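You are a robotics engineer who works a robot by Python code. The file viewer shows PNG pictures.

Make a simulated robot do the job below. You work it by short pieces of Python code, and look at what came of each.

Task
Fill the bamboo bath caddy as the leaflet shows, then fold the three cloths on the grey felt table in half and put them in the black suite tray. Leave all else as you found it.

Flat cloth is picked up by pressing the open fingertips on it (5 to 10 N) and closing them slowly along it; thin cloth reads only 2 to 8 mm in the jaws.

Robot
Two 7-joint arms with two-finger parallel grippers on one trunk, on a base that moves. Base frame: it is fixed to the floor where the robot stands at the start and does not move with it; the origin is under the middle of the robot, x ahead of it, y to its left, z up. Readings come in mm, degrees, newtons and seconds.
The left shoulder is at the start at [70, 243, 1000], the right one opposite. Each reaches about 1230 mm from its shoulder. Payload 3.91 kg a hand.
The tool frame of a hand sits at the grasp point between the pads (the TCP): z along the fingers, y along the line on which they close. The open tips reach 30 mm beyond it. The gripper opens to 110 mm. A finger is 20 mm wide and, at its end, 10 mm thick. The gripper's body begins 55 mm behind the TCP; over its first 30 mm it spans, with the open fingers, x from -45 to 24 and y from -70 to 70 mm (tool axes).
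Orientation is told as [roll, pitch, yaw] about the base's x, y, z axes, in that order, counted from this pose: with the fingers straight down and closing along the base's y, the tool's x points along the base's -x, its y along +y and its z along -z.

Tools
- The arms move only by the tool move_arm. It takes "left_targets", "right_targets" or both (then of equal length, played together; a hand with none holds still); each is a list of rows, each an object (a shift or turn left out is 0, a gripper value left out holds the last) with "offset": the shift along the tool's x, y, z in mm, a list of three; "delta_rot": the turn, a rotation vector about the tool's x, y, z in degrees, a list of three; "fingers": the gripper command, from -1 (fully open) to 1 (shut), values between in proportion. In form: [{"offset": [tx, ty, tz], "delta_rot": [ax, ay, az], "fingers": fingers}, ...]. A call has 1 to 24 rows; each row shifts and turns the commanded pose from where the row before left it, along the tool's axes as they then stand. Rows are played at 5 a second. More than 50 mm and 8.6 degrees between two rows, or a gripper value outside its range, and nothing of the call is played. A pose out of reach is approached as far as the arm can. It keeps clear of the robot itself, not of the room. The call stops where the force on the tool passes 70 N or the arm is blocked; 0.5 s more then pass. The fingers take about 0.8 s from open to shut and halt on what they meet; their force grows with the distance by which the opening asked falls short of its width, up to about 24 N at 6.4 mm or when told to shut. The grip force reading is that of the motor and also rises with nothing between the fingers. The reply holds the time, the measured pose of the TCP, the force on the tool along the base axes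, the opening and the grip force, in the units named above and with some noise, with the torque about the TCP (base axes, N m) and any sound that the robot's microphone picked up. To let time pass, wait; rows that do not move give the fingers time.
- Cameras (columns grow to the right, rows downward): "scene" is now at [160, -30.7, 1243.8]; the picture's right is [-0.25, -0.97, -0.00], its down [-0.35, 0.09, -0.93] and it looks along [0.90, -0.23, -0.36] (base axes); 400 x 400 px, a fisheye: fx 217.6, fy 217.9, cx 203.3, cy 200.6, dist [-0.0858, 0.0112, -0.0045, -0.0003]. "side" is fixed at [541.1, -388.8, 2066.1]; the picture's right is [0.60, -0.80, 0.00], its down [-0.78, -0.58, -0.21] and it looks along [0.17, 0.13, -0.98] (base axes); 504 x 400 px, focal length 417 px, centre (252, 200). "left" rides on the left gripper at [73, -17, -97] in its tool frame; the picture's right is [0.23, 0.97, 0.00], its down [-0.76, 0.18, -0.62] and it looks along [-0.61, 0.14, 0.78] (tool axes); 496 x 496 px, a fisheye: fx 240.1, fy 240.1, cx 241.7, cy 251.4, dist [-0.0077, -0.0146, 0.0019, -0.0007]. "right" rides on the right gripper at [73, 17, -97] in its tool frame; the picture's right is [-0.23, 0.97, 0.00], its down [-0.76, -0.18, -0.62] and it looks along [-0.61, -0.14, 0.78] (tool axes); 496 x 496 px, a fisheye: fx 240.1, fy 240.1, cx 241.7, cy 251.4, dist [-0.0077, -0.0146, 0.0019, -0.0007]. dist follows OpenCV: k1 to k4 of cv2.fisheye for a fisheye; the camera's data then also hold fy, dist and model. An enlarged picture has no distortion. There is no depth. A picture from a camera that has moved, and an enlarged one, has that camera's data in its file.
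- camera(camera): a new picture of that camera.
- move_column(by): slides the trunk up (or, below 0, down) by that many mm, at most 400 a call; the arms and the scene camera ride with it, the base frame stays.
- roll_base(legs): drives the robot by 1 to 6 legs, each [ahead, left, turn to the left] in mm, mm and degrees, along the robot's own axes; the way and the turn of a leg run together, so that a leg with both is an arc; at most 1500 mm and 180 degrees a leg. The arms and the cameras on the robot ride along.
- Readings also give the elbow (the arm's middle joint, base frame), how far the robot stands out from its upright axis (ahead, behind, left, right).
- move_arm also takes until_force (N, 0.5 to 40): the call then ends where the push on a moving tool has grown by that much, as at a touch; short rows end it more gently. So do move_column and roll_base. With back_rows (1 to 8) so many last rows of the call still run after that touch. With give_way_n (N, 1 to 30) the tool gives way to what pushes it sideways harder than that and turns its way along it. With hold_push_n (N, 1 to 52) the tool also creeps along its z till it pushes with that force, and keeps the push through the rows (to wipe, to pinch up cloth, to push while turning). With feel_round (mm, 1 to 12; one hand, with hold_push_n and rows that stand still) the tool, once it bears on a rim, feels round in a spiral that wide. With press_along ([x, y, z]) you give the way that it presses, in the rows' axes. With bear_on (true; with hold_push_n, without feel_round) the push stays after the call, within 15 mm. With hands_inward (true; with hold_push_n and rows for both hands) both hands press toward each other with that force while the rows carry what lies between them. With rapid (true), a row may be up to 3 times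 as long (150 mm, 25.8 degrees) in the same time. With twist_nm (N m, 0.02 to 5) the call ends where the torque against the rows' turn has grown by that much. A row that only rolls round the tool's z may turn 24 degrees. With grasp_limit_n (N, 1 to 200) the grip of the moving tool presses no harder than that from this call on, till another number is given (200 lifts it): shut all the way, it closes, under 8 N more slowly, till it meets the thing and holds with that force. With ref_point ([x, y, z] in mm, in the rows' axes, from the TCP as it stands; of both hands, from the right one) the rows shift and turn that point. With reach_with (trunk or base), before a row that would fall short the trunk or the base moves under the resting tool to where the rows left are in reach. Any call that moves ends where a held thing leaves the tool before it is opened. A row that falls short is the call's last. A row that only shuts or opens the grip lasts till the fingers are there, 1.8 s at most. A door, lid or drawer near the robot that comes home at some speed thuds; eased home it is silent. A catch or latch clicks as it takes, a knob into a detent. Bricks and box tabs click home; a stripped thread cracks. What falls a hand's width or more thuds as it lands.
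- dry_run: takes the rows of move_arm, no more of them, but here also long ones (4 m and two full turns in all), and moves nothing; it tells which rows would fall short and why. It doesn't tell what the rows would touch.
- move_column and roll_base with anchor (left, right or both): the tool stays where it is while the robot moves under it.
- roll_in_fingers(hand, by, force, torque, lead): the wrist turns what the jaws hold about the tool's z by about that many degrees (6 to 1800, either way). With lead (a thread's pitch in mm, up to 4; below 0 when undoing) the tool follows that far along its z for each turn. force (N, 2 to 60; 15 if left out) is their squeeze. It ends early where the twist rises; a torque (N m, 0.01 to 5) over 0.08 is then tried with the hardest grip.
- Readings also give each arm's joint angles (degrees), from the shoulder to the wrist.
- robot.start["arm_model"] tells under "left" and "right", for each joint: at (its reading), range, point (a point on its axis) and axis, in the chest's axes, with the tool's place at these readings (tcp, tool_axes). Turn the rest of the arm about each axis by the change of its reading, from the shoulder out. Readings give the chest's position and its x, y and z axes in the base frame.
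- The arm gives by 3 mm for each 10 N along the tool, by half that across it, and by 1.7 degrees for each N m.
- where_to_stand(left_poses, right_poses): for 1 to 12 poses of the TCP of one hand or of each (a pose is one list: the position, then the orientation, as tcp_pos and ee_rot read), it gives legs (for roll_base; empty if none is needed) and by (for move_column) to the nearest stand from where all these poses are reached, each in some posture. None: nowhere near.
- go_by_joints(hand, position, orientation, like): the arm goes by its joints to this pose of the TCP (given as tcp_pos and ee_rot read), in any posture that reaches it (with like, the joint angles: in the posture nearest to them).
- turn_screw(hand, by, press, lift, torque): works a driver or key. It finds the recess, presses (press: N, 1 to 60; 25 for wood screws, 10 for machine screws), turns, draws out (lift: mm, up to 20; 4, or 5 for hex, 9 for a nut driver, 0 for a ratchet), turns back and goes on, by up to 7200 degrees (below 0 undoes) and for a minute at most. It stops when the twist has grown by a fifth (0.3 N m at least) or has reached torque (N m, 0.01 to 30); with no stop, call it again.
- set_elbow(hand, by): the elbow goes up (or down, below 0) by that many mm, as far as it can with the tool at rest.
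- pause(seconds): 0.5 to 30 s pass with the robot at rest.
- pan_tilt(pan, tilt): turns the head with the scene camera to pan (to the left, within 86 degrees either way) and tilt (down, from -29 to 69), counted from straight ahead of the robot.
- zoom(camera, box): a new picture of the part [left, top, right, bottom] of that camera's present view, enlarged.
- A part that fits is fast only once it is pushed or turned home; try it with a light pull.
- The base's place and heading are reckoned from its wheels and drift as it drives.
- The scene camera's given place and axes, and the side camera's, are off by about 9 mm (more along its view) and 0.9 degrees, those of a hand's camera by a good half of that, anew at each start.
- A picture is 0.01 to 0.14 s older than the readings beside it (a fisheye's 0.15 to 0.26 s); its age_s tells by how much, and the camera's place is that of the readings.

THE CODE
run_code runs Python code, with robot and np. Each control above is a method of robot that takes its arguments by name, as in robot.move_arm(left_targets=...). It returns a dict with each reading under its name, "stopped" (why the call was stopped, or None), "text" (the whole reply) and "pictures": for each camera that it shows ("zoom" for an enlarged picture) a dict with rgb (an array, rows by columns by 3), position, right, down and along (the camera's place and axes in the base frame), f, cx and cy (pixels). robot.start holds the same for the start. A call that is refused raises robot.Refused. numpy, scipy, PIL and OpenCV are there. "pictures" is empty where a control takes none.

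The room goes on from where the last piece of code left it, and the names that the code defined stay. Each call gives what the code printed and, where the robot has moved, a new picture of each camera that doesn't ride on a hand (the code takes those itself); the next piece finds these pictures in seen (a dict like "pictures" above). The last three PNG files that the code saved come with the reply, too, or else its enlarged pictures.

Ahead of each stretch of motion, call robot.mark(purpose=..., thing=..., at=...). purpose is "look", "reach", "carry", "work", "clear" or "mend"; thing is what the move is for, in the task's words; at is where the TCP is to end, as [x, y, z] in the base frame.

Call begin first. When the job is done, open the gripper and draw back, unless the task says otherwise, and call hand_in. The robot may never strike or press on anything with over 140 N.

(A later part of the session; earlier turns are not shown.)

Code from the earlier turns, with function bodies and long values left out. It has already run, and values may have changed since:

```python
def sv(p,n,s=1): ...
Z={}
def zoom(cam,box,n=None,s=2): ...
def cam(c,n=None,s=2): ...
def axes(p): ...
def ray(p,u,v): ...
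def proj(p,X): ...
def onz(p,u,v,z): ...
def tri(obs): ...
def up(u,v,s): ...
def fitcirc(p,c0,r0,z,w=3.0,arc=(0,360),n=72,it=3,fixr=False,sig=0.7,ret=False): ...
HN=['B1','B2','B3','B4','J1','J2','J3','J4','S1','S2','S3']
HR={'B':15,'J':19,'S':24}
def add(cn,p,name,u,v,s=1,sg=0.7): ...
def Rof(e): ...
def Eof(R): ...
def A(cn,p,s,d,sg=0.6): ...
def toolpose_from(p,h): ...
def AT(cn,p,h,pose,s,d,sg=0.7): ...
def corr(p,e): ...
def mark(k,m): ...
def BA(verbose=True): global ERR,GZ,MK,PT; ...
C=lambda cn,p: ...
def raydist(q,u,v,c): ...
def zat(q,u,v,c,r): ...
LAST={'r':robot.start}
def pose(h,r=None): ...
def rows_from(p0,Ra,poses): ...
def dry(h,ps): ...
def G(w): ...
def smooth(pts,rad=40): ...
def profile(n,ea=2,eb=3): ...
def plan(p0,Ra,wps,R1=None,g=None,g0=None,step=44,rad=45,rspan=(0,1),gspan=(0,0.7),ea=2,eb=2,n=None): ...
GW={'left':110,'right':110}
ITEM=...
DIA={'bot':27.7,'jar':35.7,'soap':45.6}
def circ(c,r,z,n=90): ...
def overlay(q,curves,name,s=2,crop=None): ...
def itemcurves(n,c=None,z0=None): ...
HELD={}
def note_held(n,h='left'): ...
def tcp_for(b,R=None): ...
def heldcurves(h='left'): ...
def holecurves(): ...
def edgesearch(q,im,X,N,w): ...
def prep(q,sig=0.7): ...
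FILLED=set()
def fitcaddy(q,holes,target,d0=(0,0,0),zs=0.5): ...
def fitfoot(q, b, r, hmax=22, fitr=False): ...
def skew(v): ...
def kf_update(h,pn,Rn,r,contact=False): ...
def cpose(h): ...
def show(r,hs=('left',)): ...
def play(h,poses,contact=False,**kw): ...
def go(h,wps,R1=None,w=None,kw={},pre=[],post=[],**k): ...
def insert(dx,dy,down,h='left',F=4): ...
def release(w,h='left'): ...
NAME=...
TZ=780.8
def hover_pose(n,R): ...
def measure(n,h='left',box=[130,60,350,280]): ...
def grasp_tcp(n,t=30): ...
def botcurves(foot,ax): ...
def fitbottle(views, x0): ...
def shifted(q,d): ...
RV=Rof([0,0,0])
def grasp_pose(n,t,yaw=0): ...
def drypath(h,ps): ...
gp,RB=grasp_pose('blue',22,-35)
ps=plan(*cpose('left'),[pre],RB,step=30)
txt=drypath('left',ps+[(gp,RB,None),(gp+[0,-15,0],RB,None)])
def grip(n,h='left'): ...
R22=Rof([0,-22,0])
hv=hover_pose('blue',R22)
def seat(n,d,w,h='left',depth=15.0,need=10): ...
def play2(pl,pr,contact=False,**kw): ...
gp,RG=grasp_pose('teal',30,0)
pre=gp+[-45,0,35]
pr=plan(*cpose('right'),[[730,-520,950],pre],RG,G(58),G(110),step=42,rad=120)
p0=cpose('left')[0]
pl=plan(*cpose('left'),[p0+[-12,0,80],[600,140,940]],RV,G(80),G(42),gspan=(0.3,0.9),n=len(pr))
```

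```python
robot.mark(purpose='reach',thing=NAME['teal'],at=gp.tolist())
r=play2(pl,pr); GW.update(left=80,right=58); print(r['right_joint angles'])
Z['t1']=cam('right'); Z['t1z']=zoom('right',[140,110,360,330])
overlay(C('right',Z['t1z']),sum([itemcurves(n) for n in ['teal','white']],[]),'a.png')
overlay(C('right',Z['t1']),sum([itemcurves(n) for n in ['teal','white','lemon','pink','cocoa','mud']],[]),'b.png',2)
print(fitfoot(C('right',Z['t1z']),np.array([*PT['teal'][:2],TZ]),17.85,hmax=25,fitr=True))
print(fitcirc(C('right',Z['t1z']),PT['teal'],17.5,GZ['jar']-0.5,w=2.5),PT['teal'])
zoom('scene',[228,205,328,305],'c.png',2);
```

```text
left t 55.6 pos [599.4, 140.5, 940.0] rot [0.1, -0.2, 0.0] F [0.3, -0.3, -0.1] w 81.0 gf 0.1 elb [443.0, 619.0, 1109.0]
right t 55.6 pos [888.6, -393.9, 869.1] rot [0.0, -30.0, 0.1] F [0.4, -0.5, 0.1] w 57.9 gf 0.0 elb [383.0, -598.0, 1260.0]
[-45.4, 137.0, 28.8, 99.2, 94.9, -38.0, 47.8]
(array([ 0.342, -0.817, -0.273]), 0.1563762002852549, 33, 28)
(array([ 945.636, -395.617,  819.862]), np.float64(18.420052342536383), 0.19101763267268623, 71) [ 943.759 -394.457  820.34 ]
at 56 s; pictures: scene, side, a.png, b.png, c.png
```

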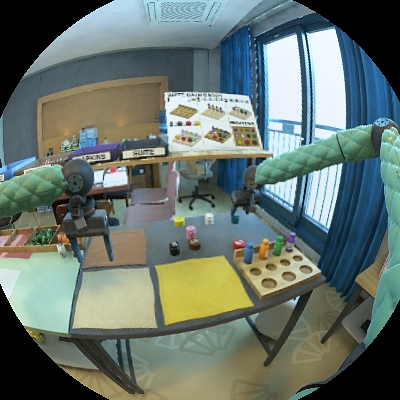

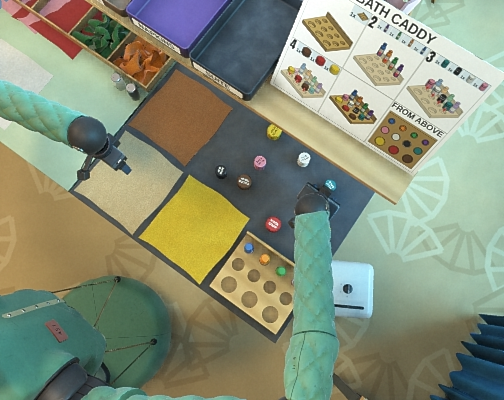

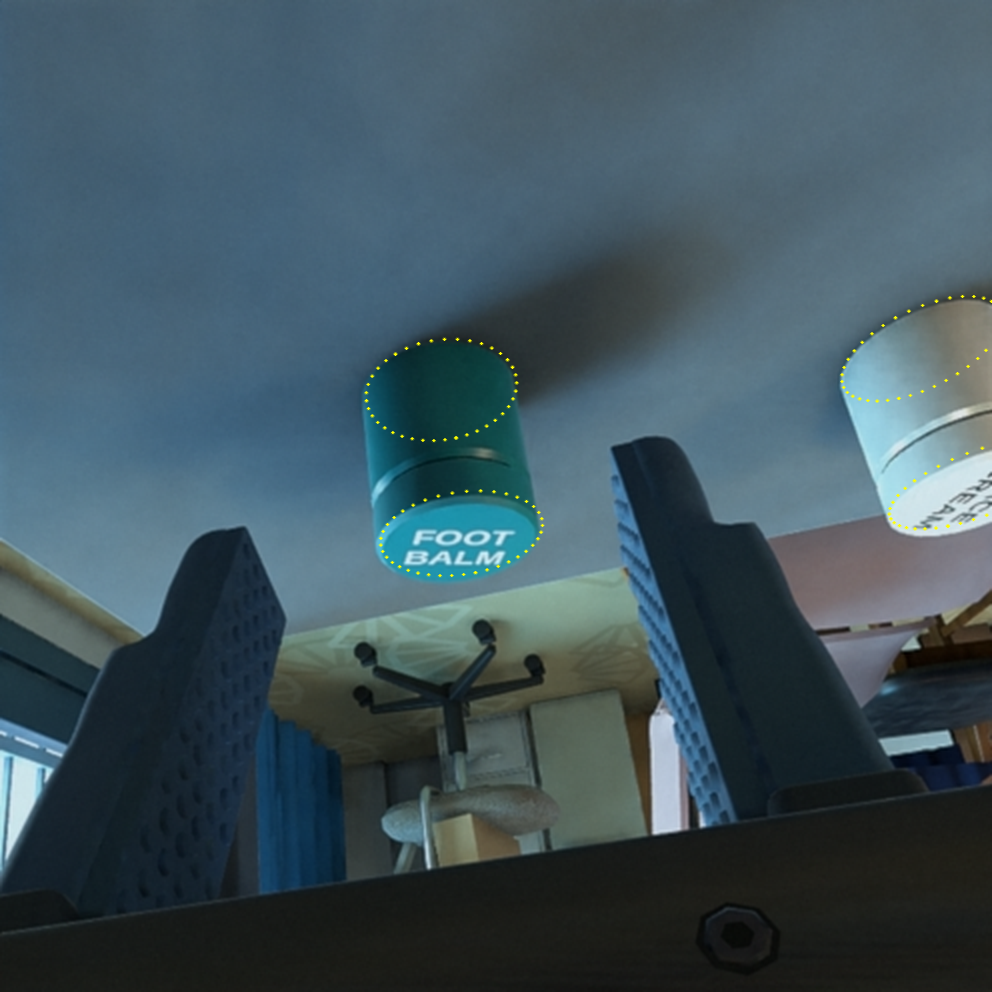

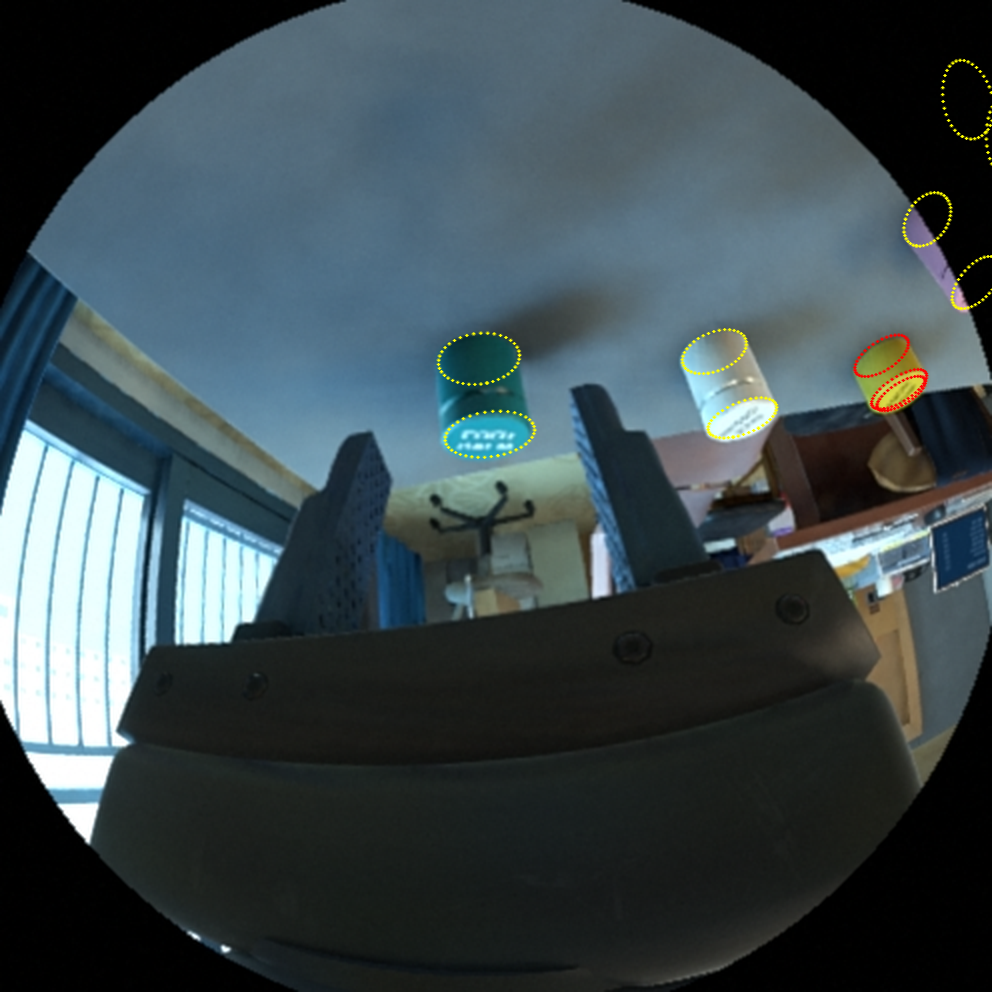

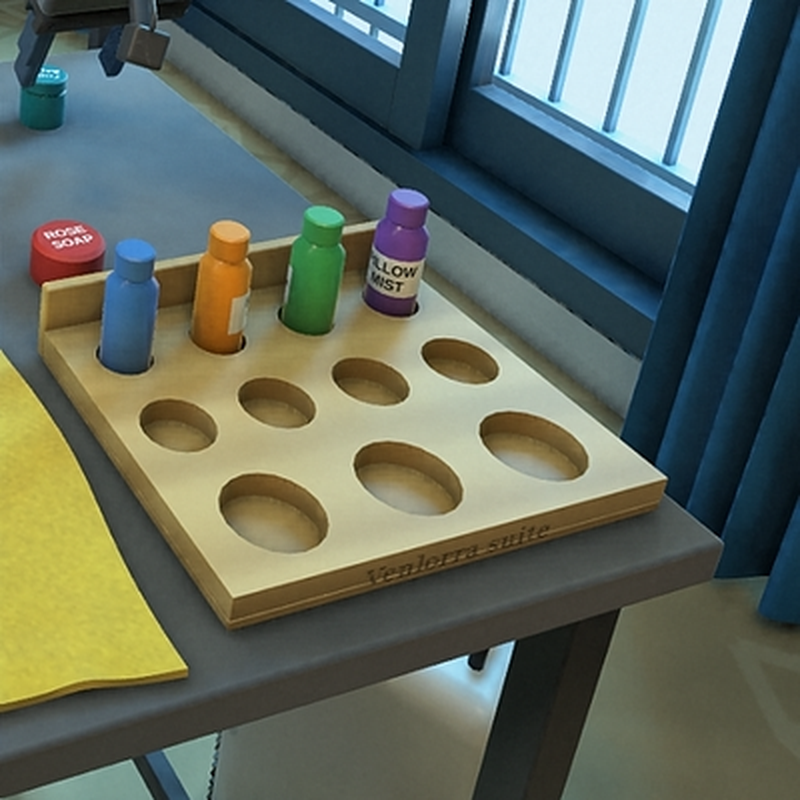

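```python
def grasp_pose(n,t,yaw=0):
    R=Rof([0,-t,yaw]); s,c=np.sin(np.radians(t)),np.cos(np.radians(t)); k=ITEM[n][0]
    z={'bot':828-12*c,'jar':797.5+10*s,'soap':795.5+10*s}[k]
    d=np.array([np.cos(np.radians(yaw)),np.sin(np.radians(yaw))])
    return np.array([*(PT[n][:2]+{'bot':12,'jar':12,'soap':12}[k]*s*d),z])-30*R[:,2],R
def placeT(n,t):
    g,R=grasp_pose(n,t); k=ITEM[n][1]; return (g+[*(PT[k][:2]-PT[n][:2]),8],R,None)
for seq in (['teal','mud','white'],['pink','cocoa','rose','lemon']):
    ps=[]
    for n in seq:
        t=0 if n in('cocoa','rose') else 30
        ps+=[(*grasp_pose(n,t),None),placeT(n,t)]
    print(drypath('right',ps))
PT['teal'][:2]+=[0.3,-0.7]
gp,RG=grasp_pose('teal',30)
go('right',[gp+[-14,0,14],gp],RG,step=22,ea=1,eb=2)
grip('teal','right')
CADD=np.array([0.3,-0.3,-0.7])
hv=hover_pose('teal',RG); p0=cpose('right')[0]
wps=[p0+[-10,0,25],[820,-425,950],[hv[0],hv[1],952],hv]
ps=plan(*cpose('right'),wps,RG,step=40,rad=45)
for p_,R_,_ in ps: print((p_+R_@HELD['b']).round(0),end=' ')
print(drypath('right',ps))
```

```text
every row is in reach
right hand would fall short: row 7, 8 (row 7: joint 1, 2 at its end (1 is at the shoulder); short by 62.0 mm and 4.0 degrees; the last pose is in reach with the trunk moved by -200.0 mm; with reach_with the robot looks for a place from which the rows are in reach)
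right t 57.2 pos [934.3, -394.8, 828.9] rot [0.0, -30.0, 0.1] F [-0.1, -0.6, 0.2] w 57.9 gf 0.1 elb [425.0, -578.0, 1232.0]
right t 58.5 pos [933.8, -395.3, 828.9] rot [0.1, -29.8, 0.0] F [0.2, -0.7, 0.6] w 34.9 gf 23.8 elb [424.0, -579.0, 1232.0]
in tool [15.579 -0.164 46.342]
after grip (array([-2.103,  0.308, -0.529]), 0.2473967685451015, 35, 28)
[ 940. -395.  791.] [ 925. -398.  811.] [ 898. -405.  839.] [ 870. -413.  865.] [ 841. -422.  888.] [ 805. -431.  901.] [ 767. -441.  903.] [ 729. -450.  903.] [ 692. -460.  903.] [ 654. -469.  904.] [ 616. -479.  903.] [ 588. -486.  879.] [ 585. -486.  840.] [ 585. -486.  816.] [ 585. -486.  807.] every row is in reach
at 59 s; pictures: scene, side, b.png
```

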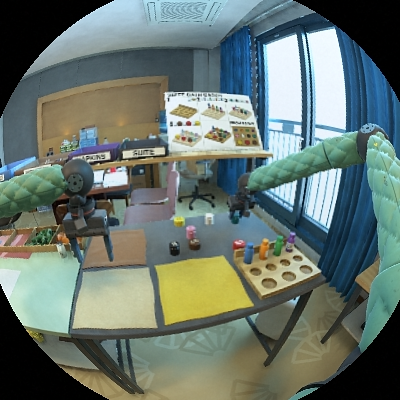

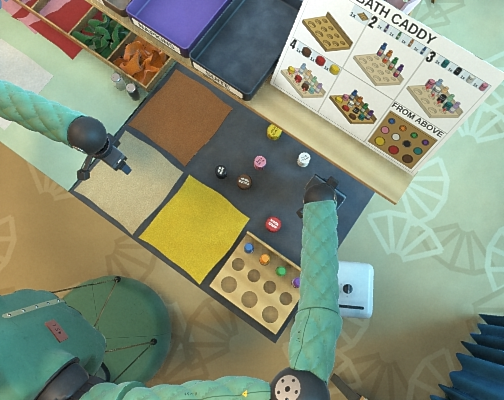

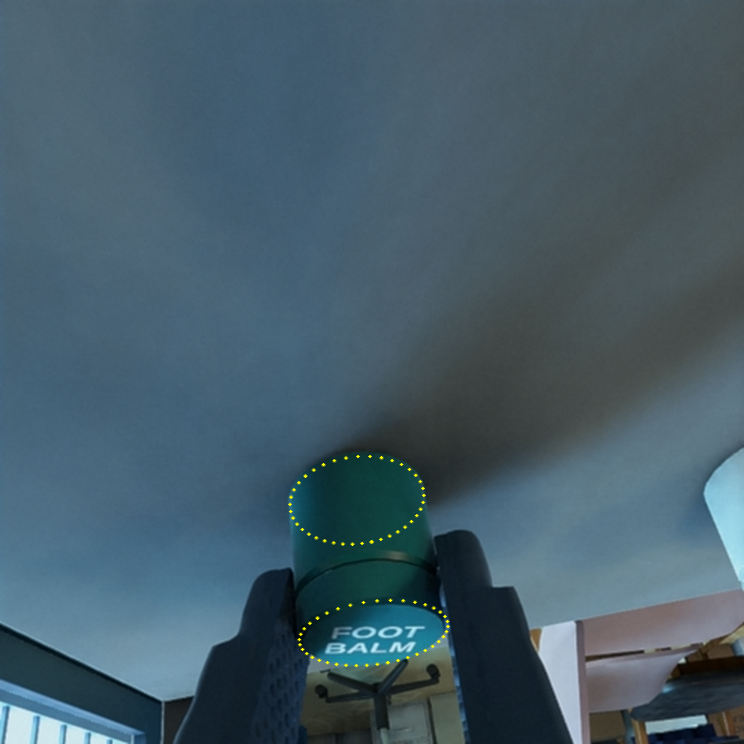

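```python
robot.mark(purpose='carry',thing=NAME['teal'],at=(hv-[0,0,18]).tolist())
r=play('right',ps); print(r['right_joint angles'])
d=measure('teal','right',[140,60,360,280])
def scene_check(n,h,box=[232,215,312,295]):
    k=ITEM[n][1]; z=zoom('scene',box); qs=C('scene',z); free=[j for j in HN if j not in FILLED and j!=k]
    p,R=cpose(h); b=p+R@HELD['b']; r_=DIA[ITEM[n][0]]/2
    ds=fitcaddy(qs,free,None); q2=shifted(qs,ds[0]); print('scene caddy',ds)
    for dz in (-1,0,1):
        a=fitfoot(q2,b+[0,0,dz],r_,hmax=12); print(dz,'hole-foot',PT[k][:2]-b[:2]-a[0][:2],round(a[1],2))
    overlay(q2,itemcurves(n,b,b[2])+holecurves(),'c.png',2.5)
scene_check('teal','right')
```

```text
right t 62.0 pos [575.2, -485.7, 856.1] rot [0.2, -29.8, 0.0] F [0.5, -0.7, -0.1] w 34.9 gf 23.5 elb [74.0, -771.0, 1120.0]
[14.7, 103.8, -18.1, 134.5, 74.9, -56.6, 48.7]
foot [ 584.939 -485.731  807.93 ] (array([-2.229,  0.359, -0.673]), 0.15394624451150207, 36, 28)
caddy (array([-0.894, -0.527, -0.395]), 0.5260847804504518, 129) own rim (z=0) (array([-0.643, -0.053,  0.   ]), 0.3583792927760463, 34)
hole - foot [ 1.529 -1.216 -6.401]
scene caddy (array([-0.727,  0.244,  0.559]), 0.07025151497404991, 360)
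-1 hole-foot [ 2.484 -1.137] 0.13
0 hole-foot [0.953 0.465] 0.09
1 hole-foot [0.267 1.146] 0.1
at 62 s; pictures: scene, side, a.png, c.png
```

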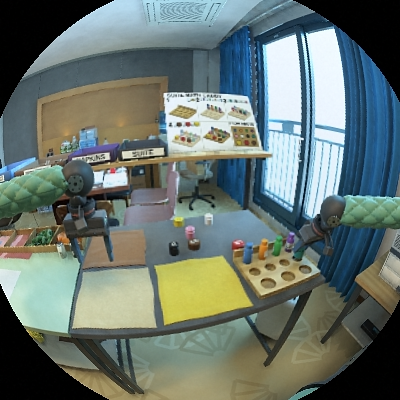

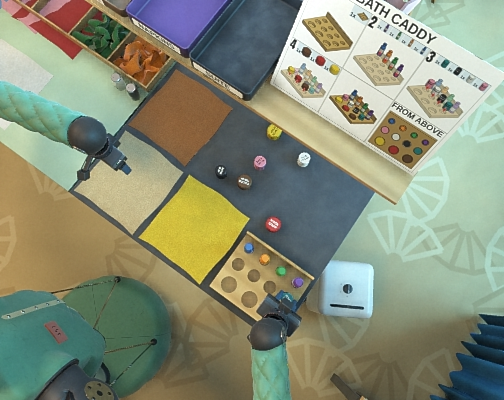

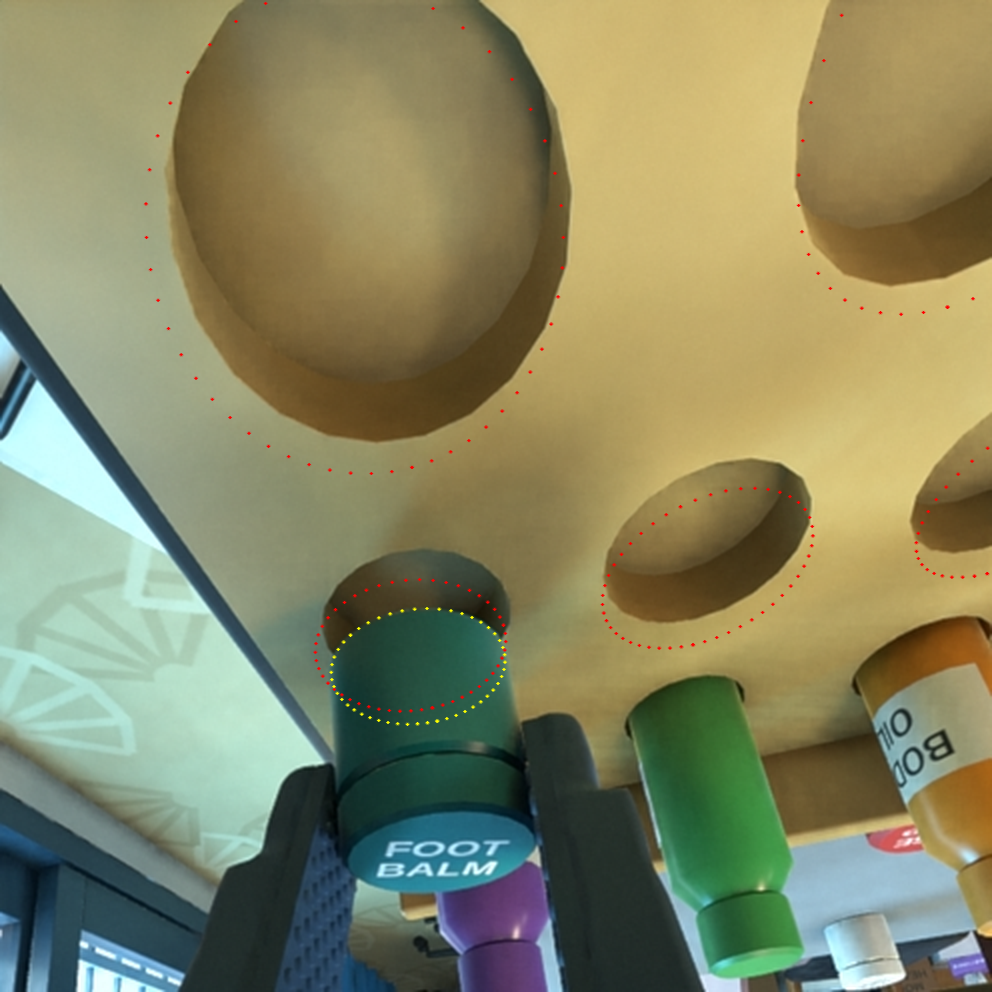

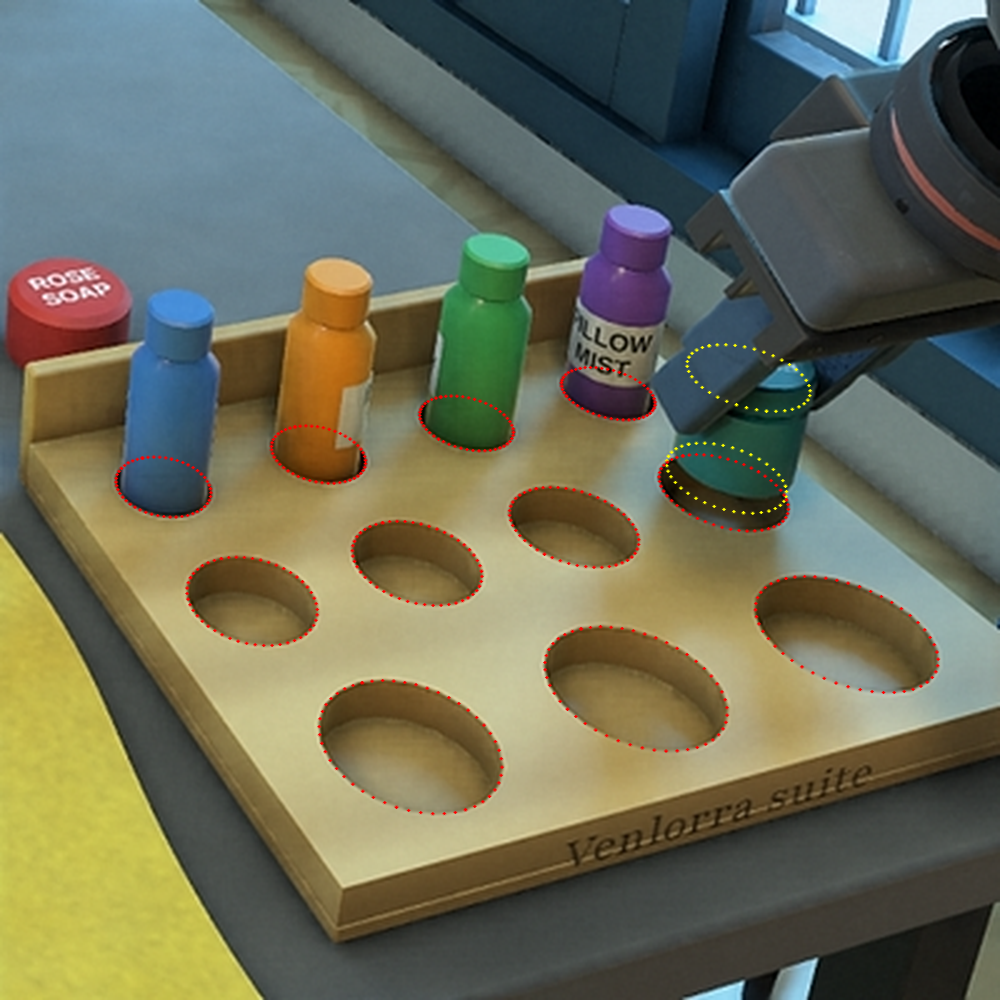

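```python
h='right'; n='teal'; k='J4'
z1=cam(h); z2=zoom(h,[140,60,360,280]); q=C(h,z1); qz=C(h,z2); print(z1['age_s'])
p,R=toolpose_from(z1,h); print(p,Eof(R)); b=p+R@HELD['b']
for d0 in [(-4,1,-1),(-2,1,-3),(-3,2,-2)]:
    print(fitcaddy(q,['J4','J3','J2','S3','S2'],'J4',d0,zs=20),fitcaddy(qz,['J4','J3','J2','S3','S2'],'J4',d0,zs=20))
z=zoom('scene',[262,222,312,272]); qs=C('scene',z)
ds=fitcaddy(qs,['J3','S3','J2'],None,(-.7,.2,.5)); print(ds); q2=shifted(qs,ds[0])
for zz in (808,809,810,811,812):
    b0=onz(q2,*proj(q2,[585+3.5,-486-3.5,810]),zz)
    a=fitfoot(q2,b0,17.6,hmax=12); print(zz,b0[:2]+a[0][:2],round(a[1],2))
overlay(q2,[(circ(b0+[*a[0][:2],0],17.6,812,50),(255,255,0))]+holecurves(),'c.png',2.5); print(PT['J4'])
zoom('side',[245,270,329,337],'b.png');
```

```text
0.234
[ 575.45  -485.858  855.89 ] [  0.172 -29.773  -0.068]
(array([-0.164,  1.27 , -7.967]), 0.12636610871750165, 266) (array([-0.185,  1.373, -7.571]), 0.11399141612212027, 195)
(array([-0.165,  1.268, -7.966]), 0.12709858239872318, 266) (array([-0.185,  1.374, -7.569]), 0.11905686367145307, 195)
(array([-0.164,  1.27 , -7.967]), 0.12424938839680522, 266) (array([-0.191,  1.371, -7.562]), 0.11936698864112216, 195)
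(array([-0.815,  0.305,  0.599]), 0.07470166992715122, 176)
808 [ 590.454 -492.999] 0.1
809 [ 589.395 -491.9  ] 0.08
810 [ 588.356 -490.821] 0.09
811 [ 587.304 -489.733] 0.08
812 [ 586.251 -488.633] 0.09
[ 585.133 -486.061  801.923]
at 62 s; pictures: c.png, b.png
```

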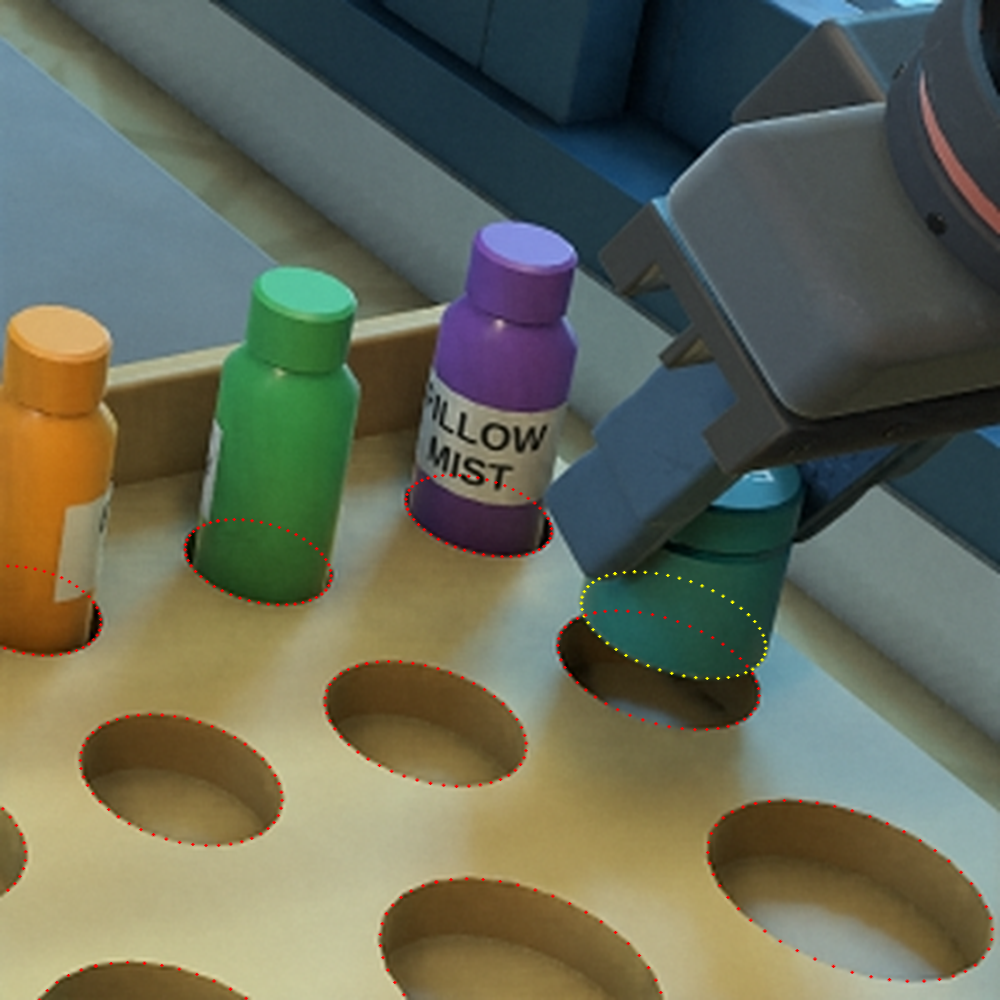

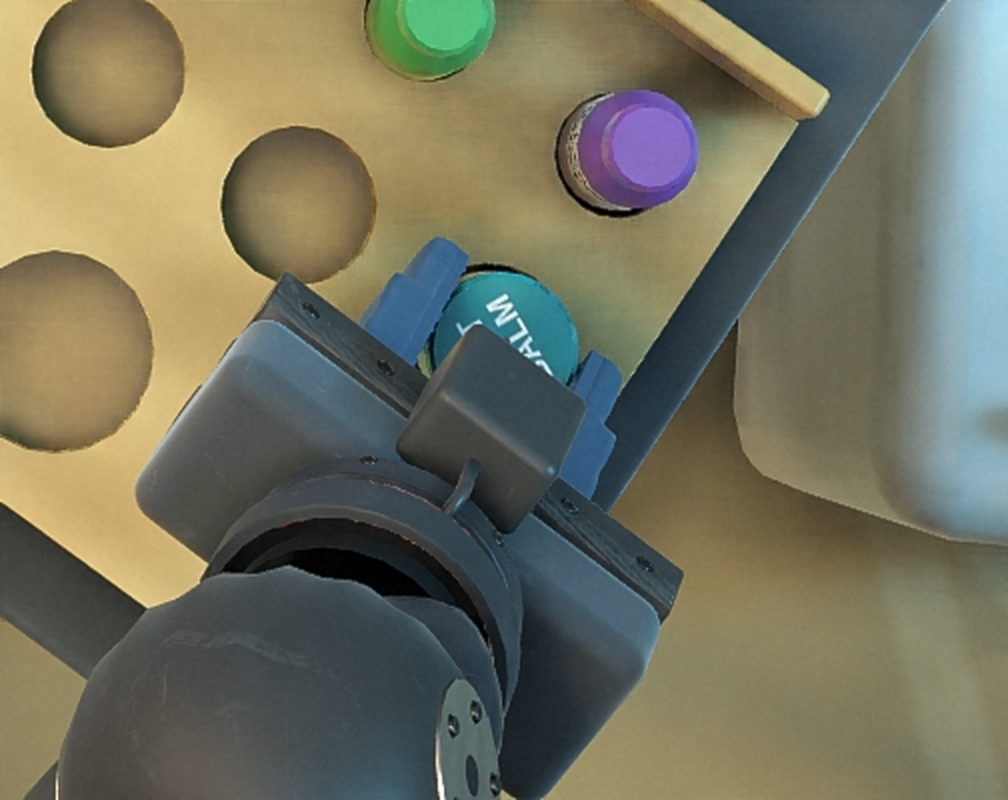

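```python
r=robot.pause(seconds=0.5); LAST['r']=r; show(r,('right',))
def fitcaddy_wide(q,holes,k):
    best=None
    for d0 in [(0,0,-0.7),(0,0,-4),(0,0,-8),(2,0,-1),(-2,0,-1)]:
        c=fitcaddy(q,holes,k,d0,zs=5)
        sc=c[1]*(1+0.0)+30/c[2]
        if best is None or sc<best[0]: best=(sc,c)
    return best[1]
def measure(n,h='left'):
    box=[130,60,350,280] if h=='left' else [140,60,360,280]
    k=ITEM[n][1]; z1=cam(h); q=C(h,z1); qz=C(h,zoom(h,box)); p,R=toolpose_from(z1,h)
    free=[j for j in HN if j not in FILLED and j!=k and np.linalg.norm(PT[j]-PT[k])<135]
    b=p+R@HELD['b']; r=DIA[ITEM[n][0]]/2; hm={'bot':22,'jar':14,'soap':10}[ITEM[n][0]]
    f=fitfoot(qz,b,r,hmax=hm,fitr=True); c1=fitcaddy_wide(q,free+[k],k); c2=fitcaddy(qz,[k],k,c1[0]*[1,1,0],zs=0.01)
    print('foot',b,f); print('caddy',c1,'own rim (z=0)',c2)
    hole=np.array([*PT[k][:2],GZ['hole']])+c1[0]; foot=b+[f[0][0],f[0][1],0]
    overlay(qz,[(circ(foot,r+f[0][2],foot[2],50),(255,255,0))]+[(circ(PT[j]+c1[0],HR[j[0]]+.3,hole[2],50),(255,0,0)) for j in free+[k]],'a.png')
    print('hole - foot',hole-foot); return hole-foot
d=measure('teal','right'); scene_check('teal','right',[252,222,312,282])
```

```text
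right t 62.5 pos [575.7, -486.0, 856.2] rot [0.2, -29.8, 0.0] F [0.6, -1.0, -0.2] w 34.9 gf 24.1 elb [75.0, -771.0, 1119.0]
foot [ 585.384 -486.104  807.965] (array([-2.115,  0.254, -0.561]), 0.1559125036627087, 36, 28)
caddy (array([ 0.582, -0.197, -1.269]), 0.12124440542505788, 267) own rim (z=0) (array([-0.444, -0.003, -0.   ]), 0.07280798831596513, 44)
hole - foot [ 2.446 -0.407 -7.312]
scene caddy (array([-0.557,  0.061,  0.104]), 0.07809905319230026, 346)
-1 hole-foot [-0.361  1.055] 0.07
0 hole-foot [ 0.64  -0.001] 0.07
1 hole-foot [ 1.633 -1.052] 0.07
at 63 s; pictures: scene, side, a.png, c.png
```

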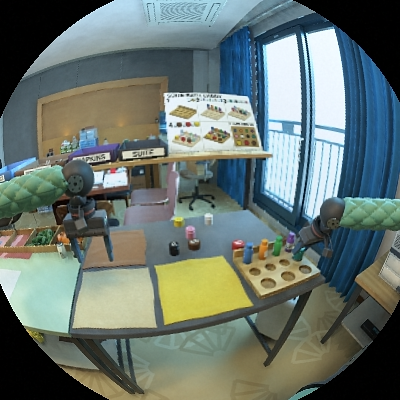

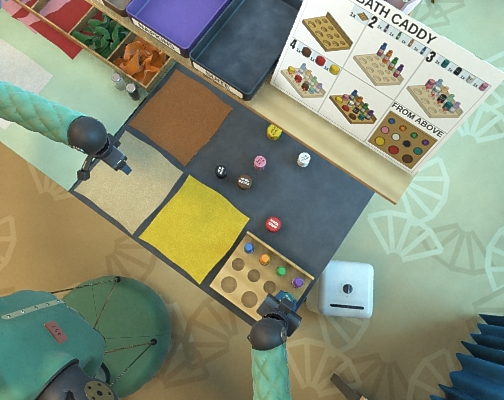

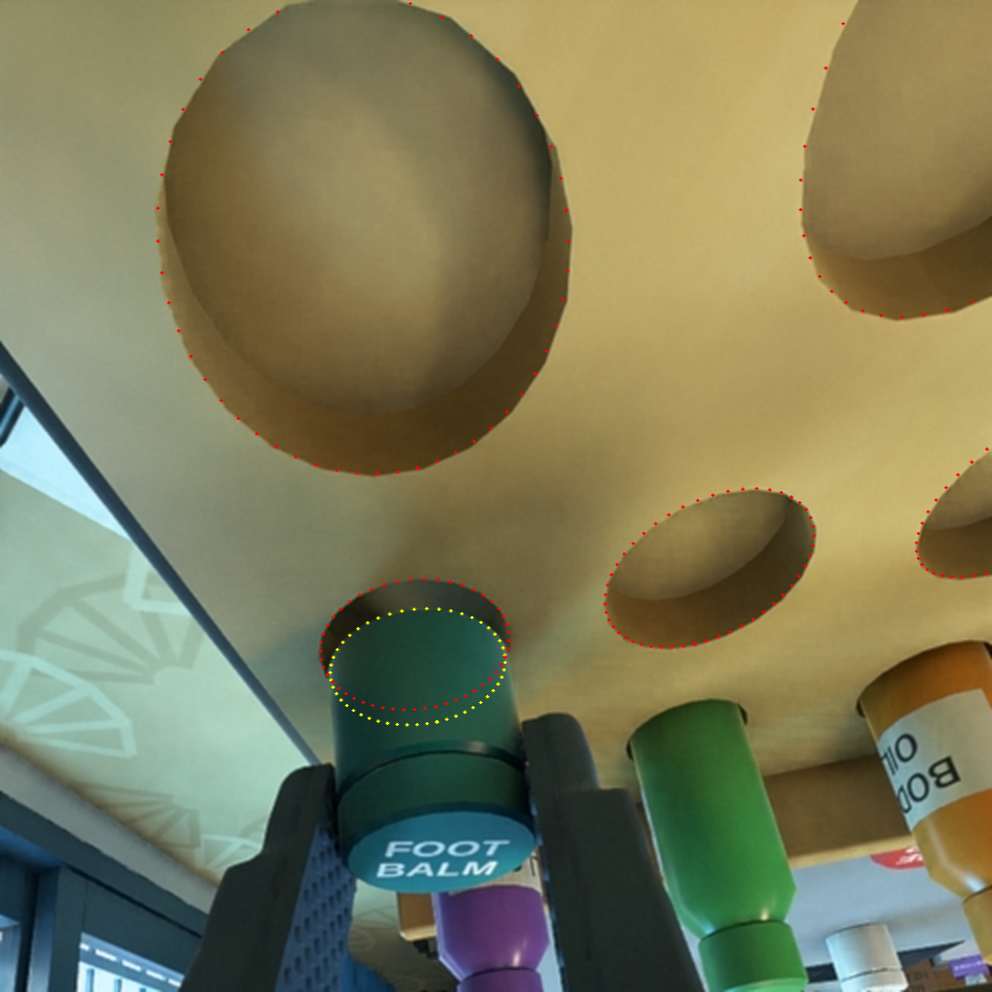

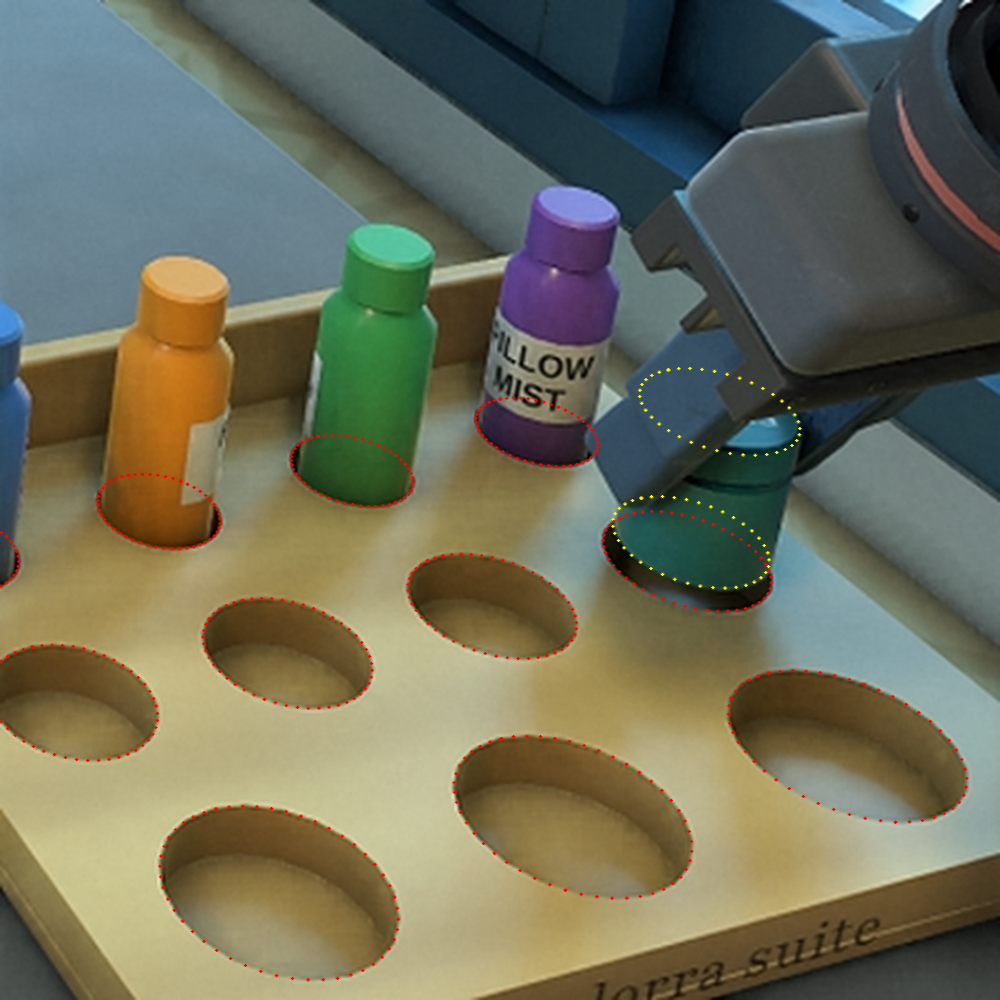

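```python
def measure(n,h='left'):
    box=[130,60,350,280] if h=='left' else [140,60,360,280]
    k=ITEM[n][1]; z1=cam(h); q=C(h,z1); qz=C(h,zoom(h,box)); p,R=toolpose_from(z1,h)
    free=[j for j in HN if j not in FILLED and j!=k and np.linalg.norm(PT[j]-PT[k])<135]
    r=DIA[ITEM[n][0]]/2; hm={'bot':22,'jar':14,'soap':10}[ITEM[n][0]]
    c1=fitcaddy_wide(q,free+[k],k); b=p+R@HELD['b']+[0,0,np.clip(c1[0][2],-1.0,0)]
    f=fitfoot(qz,b,r,hmax=hm,fitr=True)
    print('foot',b,f); print('caddy',c1)
    hole=np.array([*PT[k][:2],GZ['hole']])+c1[0]; foot=b+[f[0][0],f[0][1],0]
    overlay(qz,[(circ(foot,r+f[0][2],foot[2],50),(255,255,0))]+[(circ(PT[j]+c1[0],HR[j[0]]+.3,hole[2],50),(255,0,0)) for j in free+[k]],'a.png')
    print('hole - foot',hole-foot); return hole-foot
def settle(ps,mm=1.0):
    # a last short row, so that the hand eases to rest before the picture
    p1,R1,g=ps[-1]; p0=ps[-2][0]; d=p1-p0; L=np.linalg.norm(d)
    return ps[:-1]+[(p1-d/L*min(mm,L/4),R1,g),(p1,R1,g)]
def fetch(n,h,t,via,w,yaw=0,**k):
    gp,RG=grasp_pose(n,t,yaw); robot.mark(purpose='reach',thing=NAME[n],at=gp.tolist())
    p0,Ra=cpose(h); ps=plan(p0,Ra,via(p0,gp)+[gp],RG,G(w),G(GW[h]),**{**dict(step=40,eb=3,gspan=(0.3,0.65),rspan=(0.15,0.8)),**k})
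    txt=drypath(h,ps); print(txt); assert txt.startswith('every')
    r=play(h,ps); GW[h]=w; print(r[h+'_joint angles']); assert not r['stopped']
    assert np.linalg.norm(pose(h)[0]-gp)<3
    grip(n,h); return RG
def carry(n,h,R,via,**k):
    hv=hover_pose(n,R); p0,Ra=cpose(h); ps=settle(plan(p0,Ra,via(p0,hv)+[hv],R,**{**dict(step=40,rad=45,rspan=(0.1,0.8)),**k}))
    txt=drypath(h,ps); print(txt); assert txt.startswith('every')
    robot.mark(purpose='carry',thing=NAME[n],at=(hv-[0,0,18]).tolist())
    r=play(h,ps); print(r[h+'_joint angles']); return measure(n,h)
seat('teal',[1.0,-0.3,-6.3],45,'right')
RG=fetch('mud','right',22,lambda p0,gp:[p0+[-12,0,85],[610,-250,925],gp+[-25,-5,70]],60)
```

```text
right t 64.5 pos [576.5, -486.8, 837.0] rot [0.1, -29.8, 0.0] F [0.4, -1.0, 0.4] w 34.9 gf 23.6 elb [79.0, -773.0, 1110.0]
["stopped in row 6 (right hand): the force on the tool changed by as much as was asked; the commanded pose now lies on the row's line, as far along as the tool got"]
went down 19.200000000000045 of 21.3
right t 65.0 pos [576.8, -487.1, 837.2] rot [0.2, -29.7, 0.0] F [0.4, -0.6, 0.2] w 44.8 gf 0.0 elb [79.0, -773.0, 1110.0]
every row is in reach
right t 69.3 pos [771.1, -92.8, 829.0] rot [-0.1, -21.9, 0.0] F [0.0, -0.5, 0.6] w 59.8 gf 0.1 elb [494.0, -516.0, 1195.0]
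[-62.5, 146.3, 57.9, 112.8, 82.0, -61.4, 80.0]
right t 70.7 pos [770.6, -93.0, 829.0] rot [0.0, -21.9, 0.0] F [0.6, -0.1, 2.0] w 34.2 gf 23.9 elb [494.0, -516.0, 1195.0]
in tool [11.501 -1.054 47.334]
after grip (array([-0.566,  0.251, -0.629]), 0.06639423874339734, 36, 27)
at 71 s; pictures: scene, side, b.png
```

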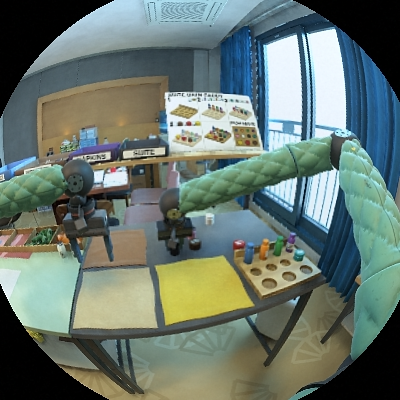

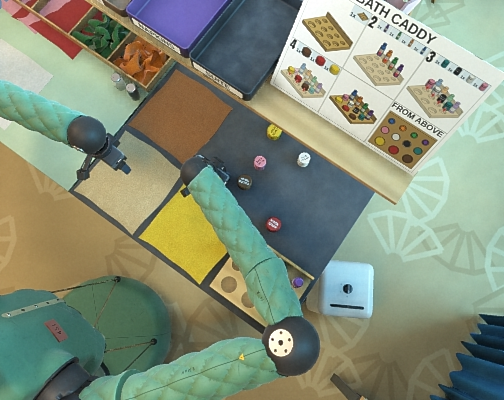

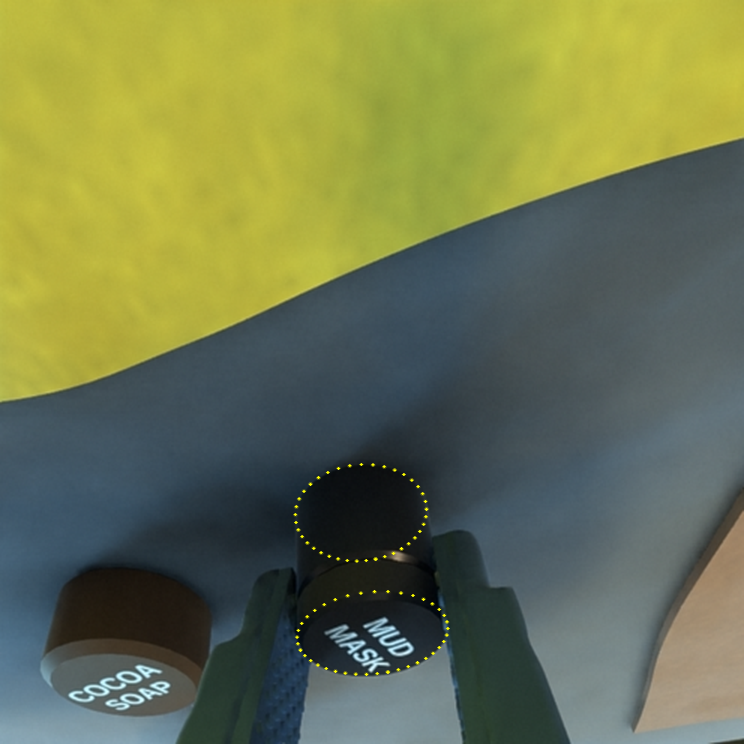

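```python
d=carry('mud','right',RG,lambda p0,hv:[p0+[-15,-5,60],[565,-250,895],[hv[0],hv[1],890]],rad=60)
scene_check('mud','right',[245,222,305,282])
```

```text
every row is in reach
right t 74.8 pos [577.6, -429.3, 855.6] rot [0.0, -21.8, 0.0] F [0.5, -0.6, 0.1] w 34.2 gf 23.8 elb [142.0, -778.0, 1044.0]
[-37.9, 96.1, 41.1, 134.8, 78.3, -74.4, 51.1]
foot [ 584.587 -429.48   806.204] (array([ 0.727,  0.006, -0.169]), 0.12496029239465045, 32, 28)
caddy (array([ 0.273,  0.186, -1.035]), 0.12055671125522593, 323)
hole - foot [-1.587  1.597 -5.316]
scene caddy (array([ 0.55 , -0.632, -0.537]), 0.06894701930986713, 261)
-1 hole-foot [-2.504  2.526] 0.13
0 hole-foot [-1.64   1.703] 0.15
1 hole-foot [-0.669  0.798] 0.15
at 75 s; pictures: scene, side, a.png, c.png
```

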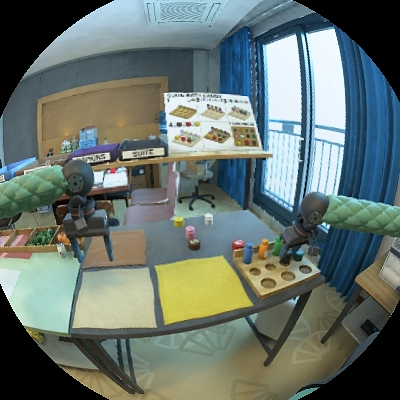

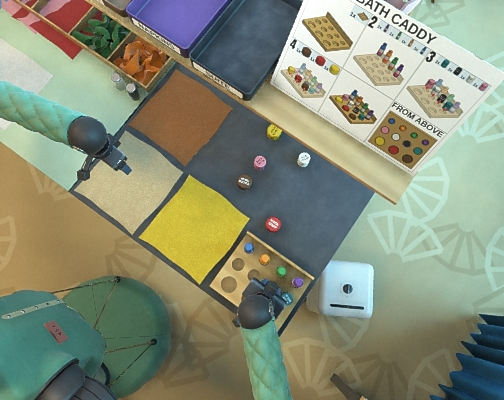

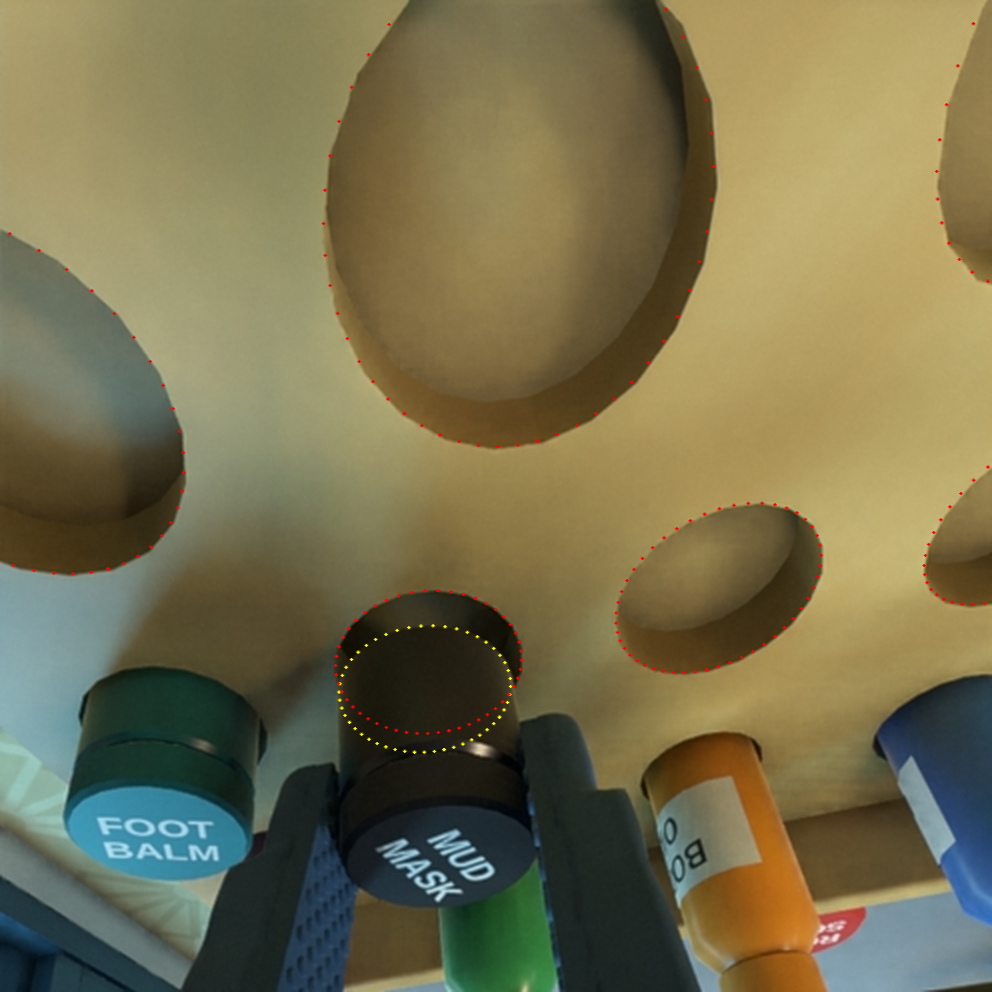

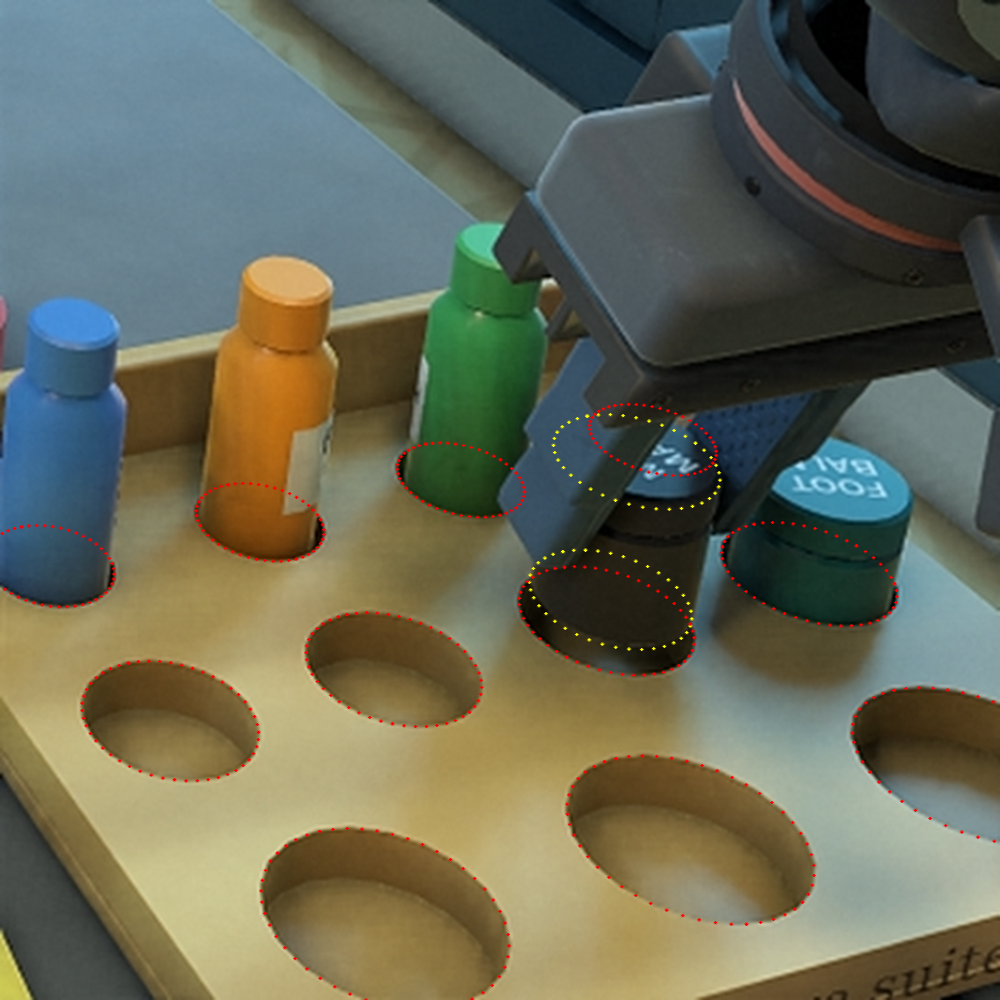

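```python
seat('mud',[-1.6,1.65,-5.4],44,'right')
RG=fetch('white','right',30,lambda p0,gp:[p0+[-12,0,105],[760,-360,935],gp+[-45,-16,45]],60,yaw=20)
d=carry('white','right',Rof([0,-30,0]),lambda p0,hv:[p0+[-12,-4,25],[830,-320,950],[hv[0],hv[1],952]])
scene_check('white','right',[235,222,295,282])
```

```text
right t 76.6 pos [575.9, -427.2, 837.0] rot [0.0, -21.8, 0.0] F [0.5, -0.3, 0.2] w 34.2 gf 23.5 elb [143.0, -778.0, 1042.0]
["stopped in row 5 (right hand): the force on the tool changed by as much as was asked; the commanded pose now lies on the row's line, as far along as the tool got"]
went down 18.600000000000023 of 20.4
right t 77.1 pos [576.2, -426.8, 837.2] rot [0.1, -21.8, 0.0] F [0.7, -0.4, 0.5] w 44.2 gf 0.0 elb [144.0, -778.0, 1043.0]
every row is in reach
right t 81.6 pos [959.6, -283.0, 828.6] rot [-0.4, -29.9, 20.1] F [0.4, -0.7, 0.0] w 59.2 gf 0.0 elb [465.0, -571.0, 1171.0]
[-63.1, 139.7, 48.7, 89.1, 98.1, -40.4, 25.5]
right t 82.9 pos [960.0, -283.2, 827.6] rot [-0.2, -29.8, 20.1] F [0.3, -0.6, 0.0] w 34.2 gf 23.4 elb [465.0, -571.0, 1170.0]
in tool [15.683  0.239 45.593]
after grip (array([0.026, 0.017, 0.319]), 0.009654288840959424, 36, 28)
every row is in reach
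right t 87.4 pos [573.1, -370.3, 854.8] rot [0.1, -29.8, 0.1] F [0.3, -0.8, 0.2] w 34.2 gf 23.0 elb [173.0, -765.0, 1098.0]
[-33.2, 103.0, 32.9, 140.7, 68.7, -66.1, 65.1]
foot [ 582.243 -370.108  806.15 ] (array([ 1.134, -0.115,  0.489]), 0.04914252936579544, 36, 28)
caddy (array([ 0.553,  0.484, -1.409]), 0.1232689322318592, 278)
hole - foot [-1.001  0.636 -5.636]
scene caddy (array([-0.248, -0.09 ,  0.042]), 0.07866291932576708, 151)
-1 hole-foot [-1.382  1.803] 0.08
0 hole-foot [-0.359  0.998] 0.07
1 hole-foot [0.714 0.175] 0.1
at 87 s; pictures: scene, side, b.png, a.png, c.png
```

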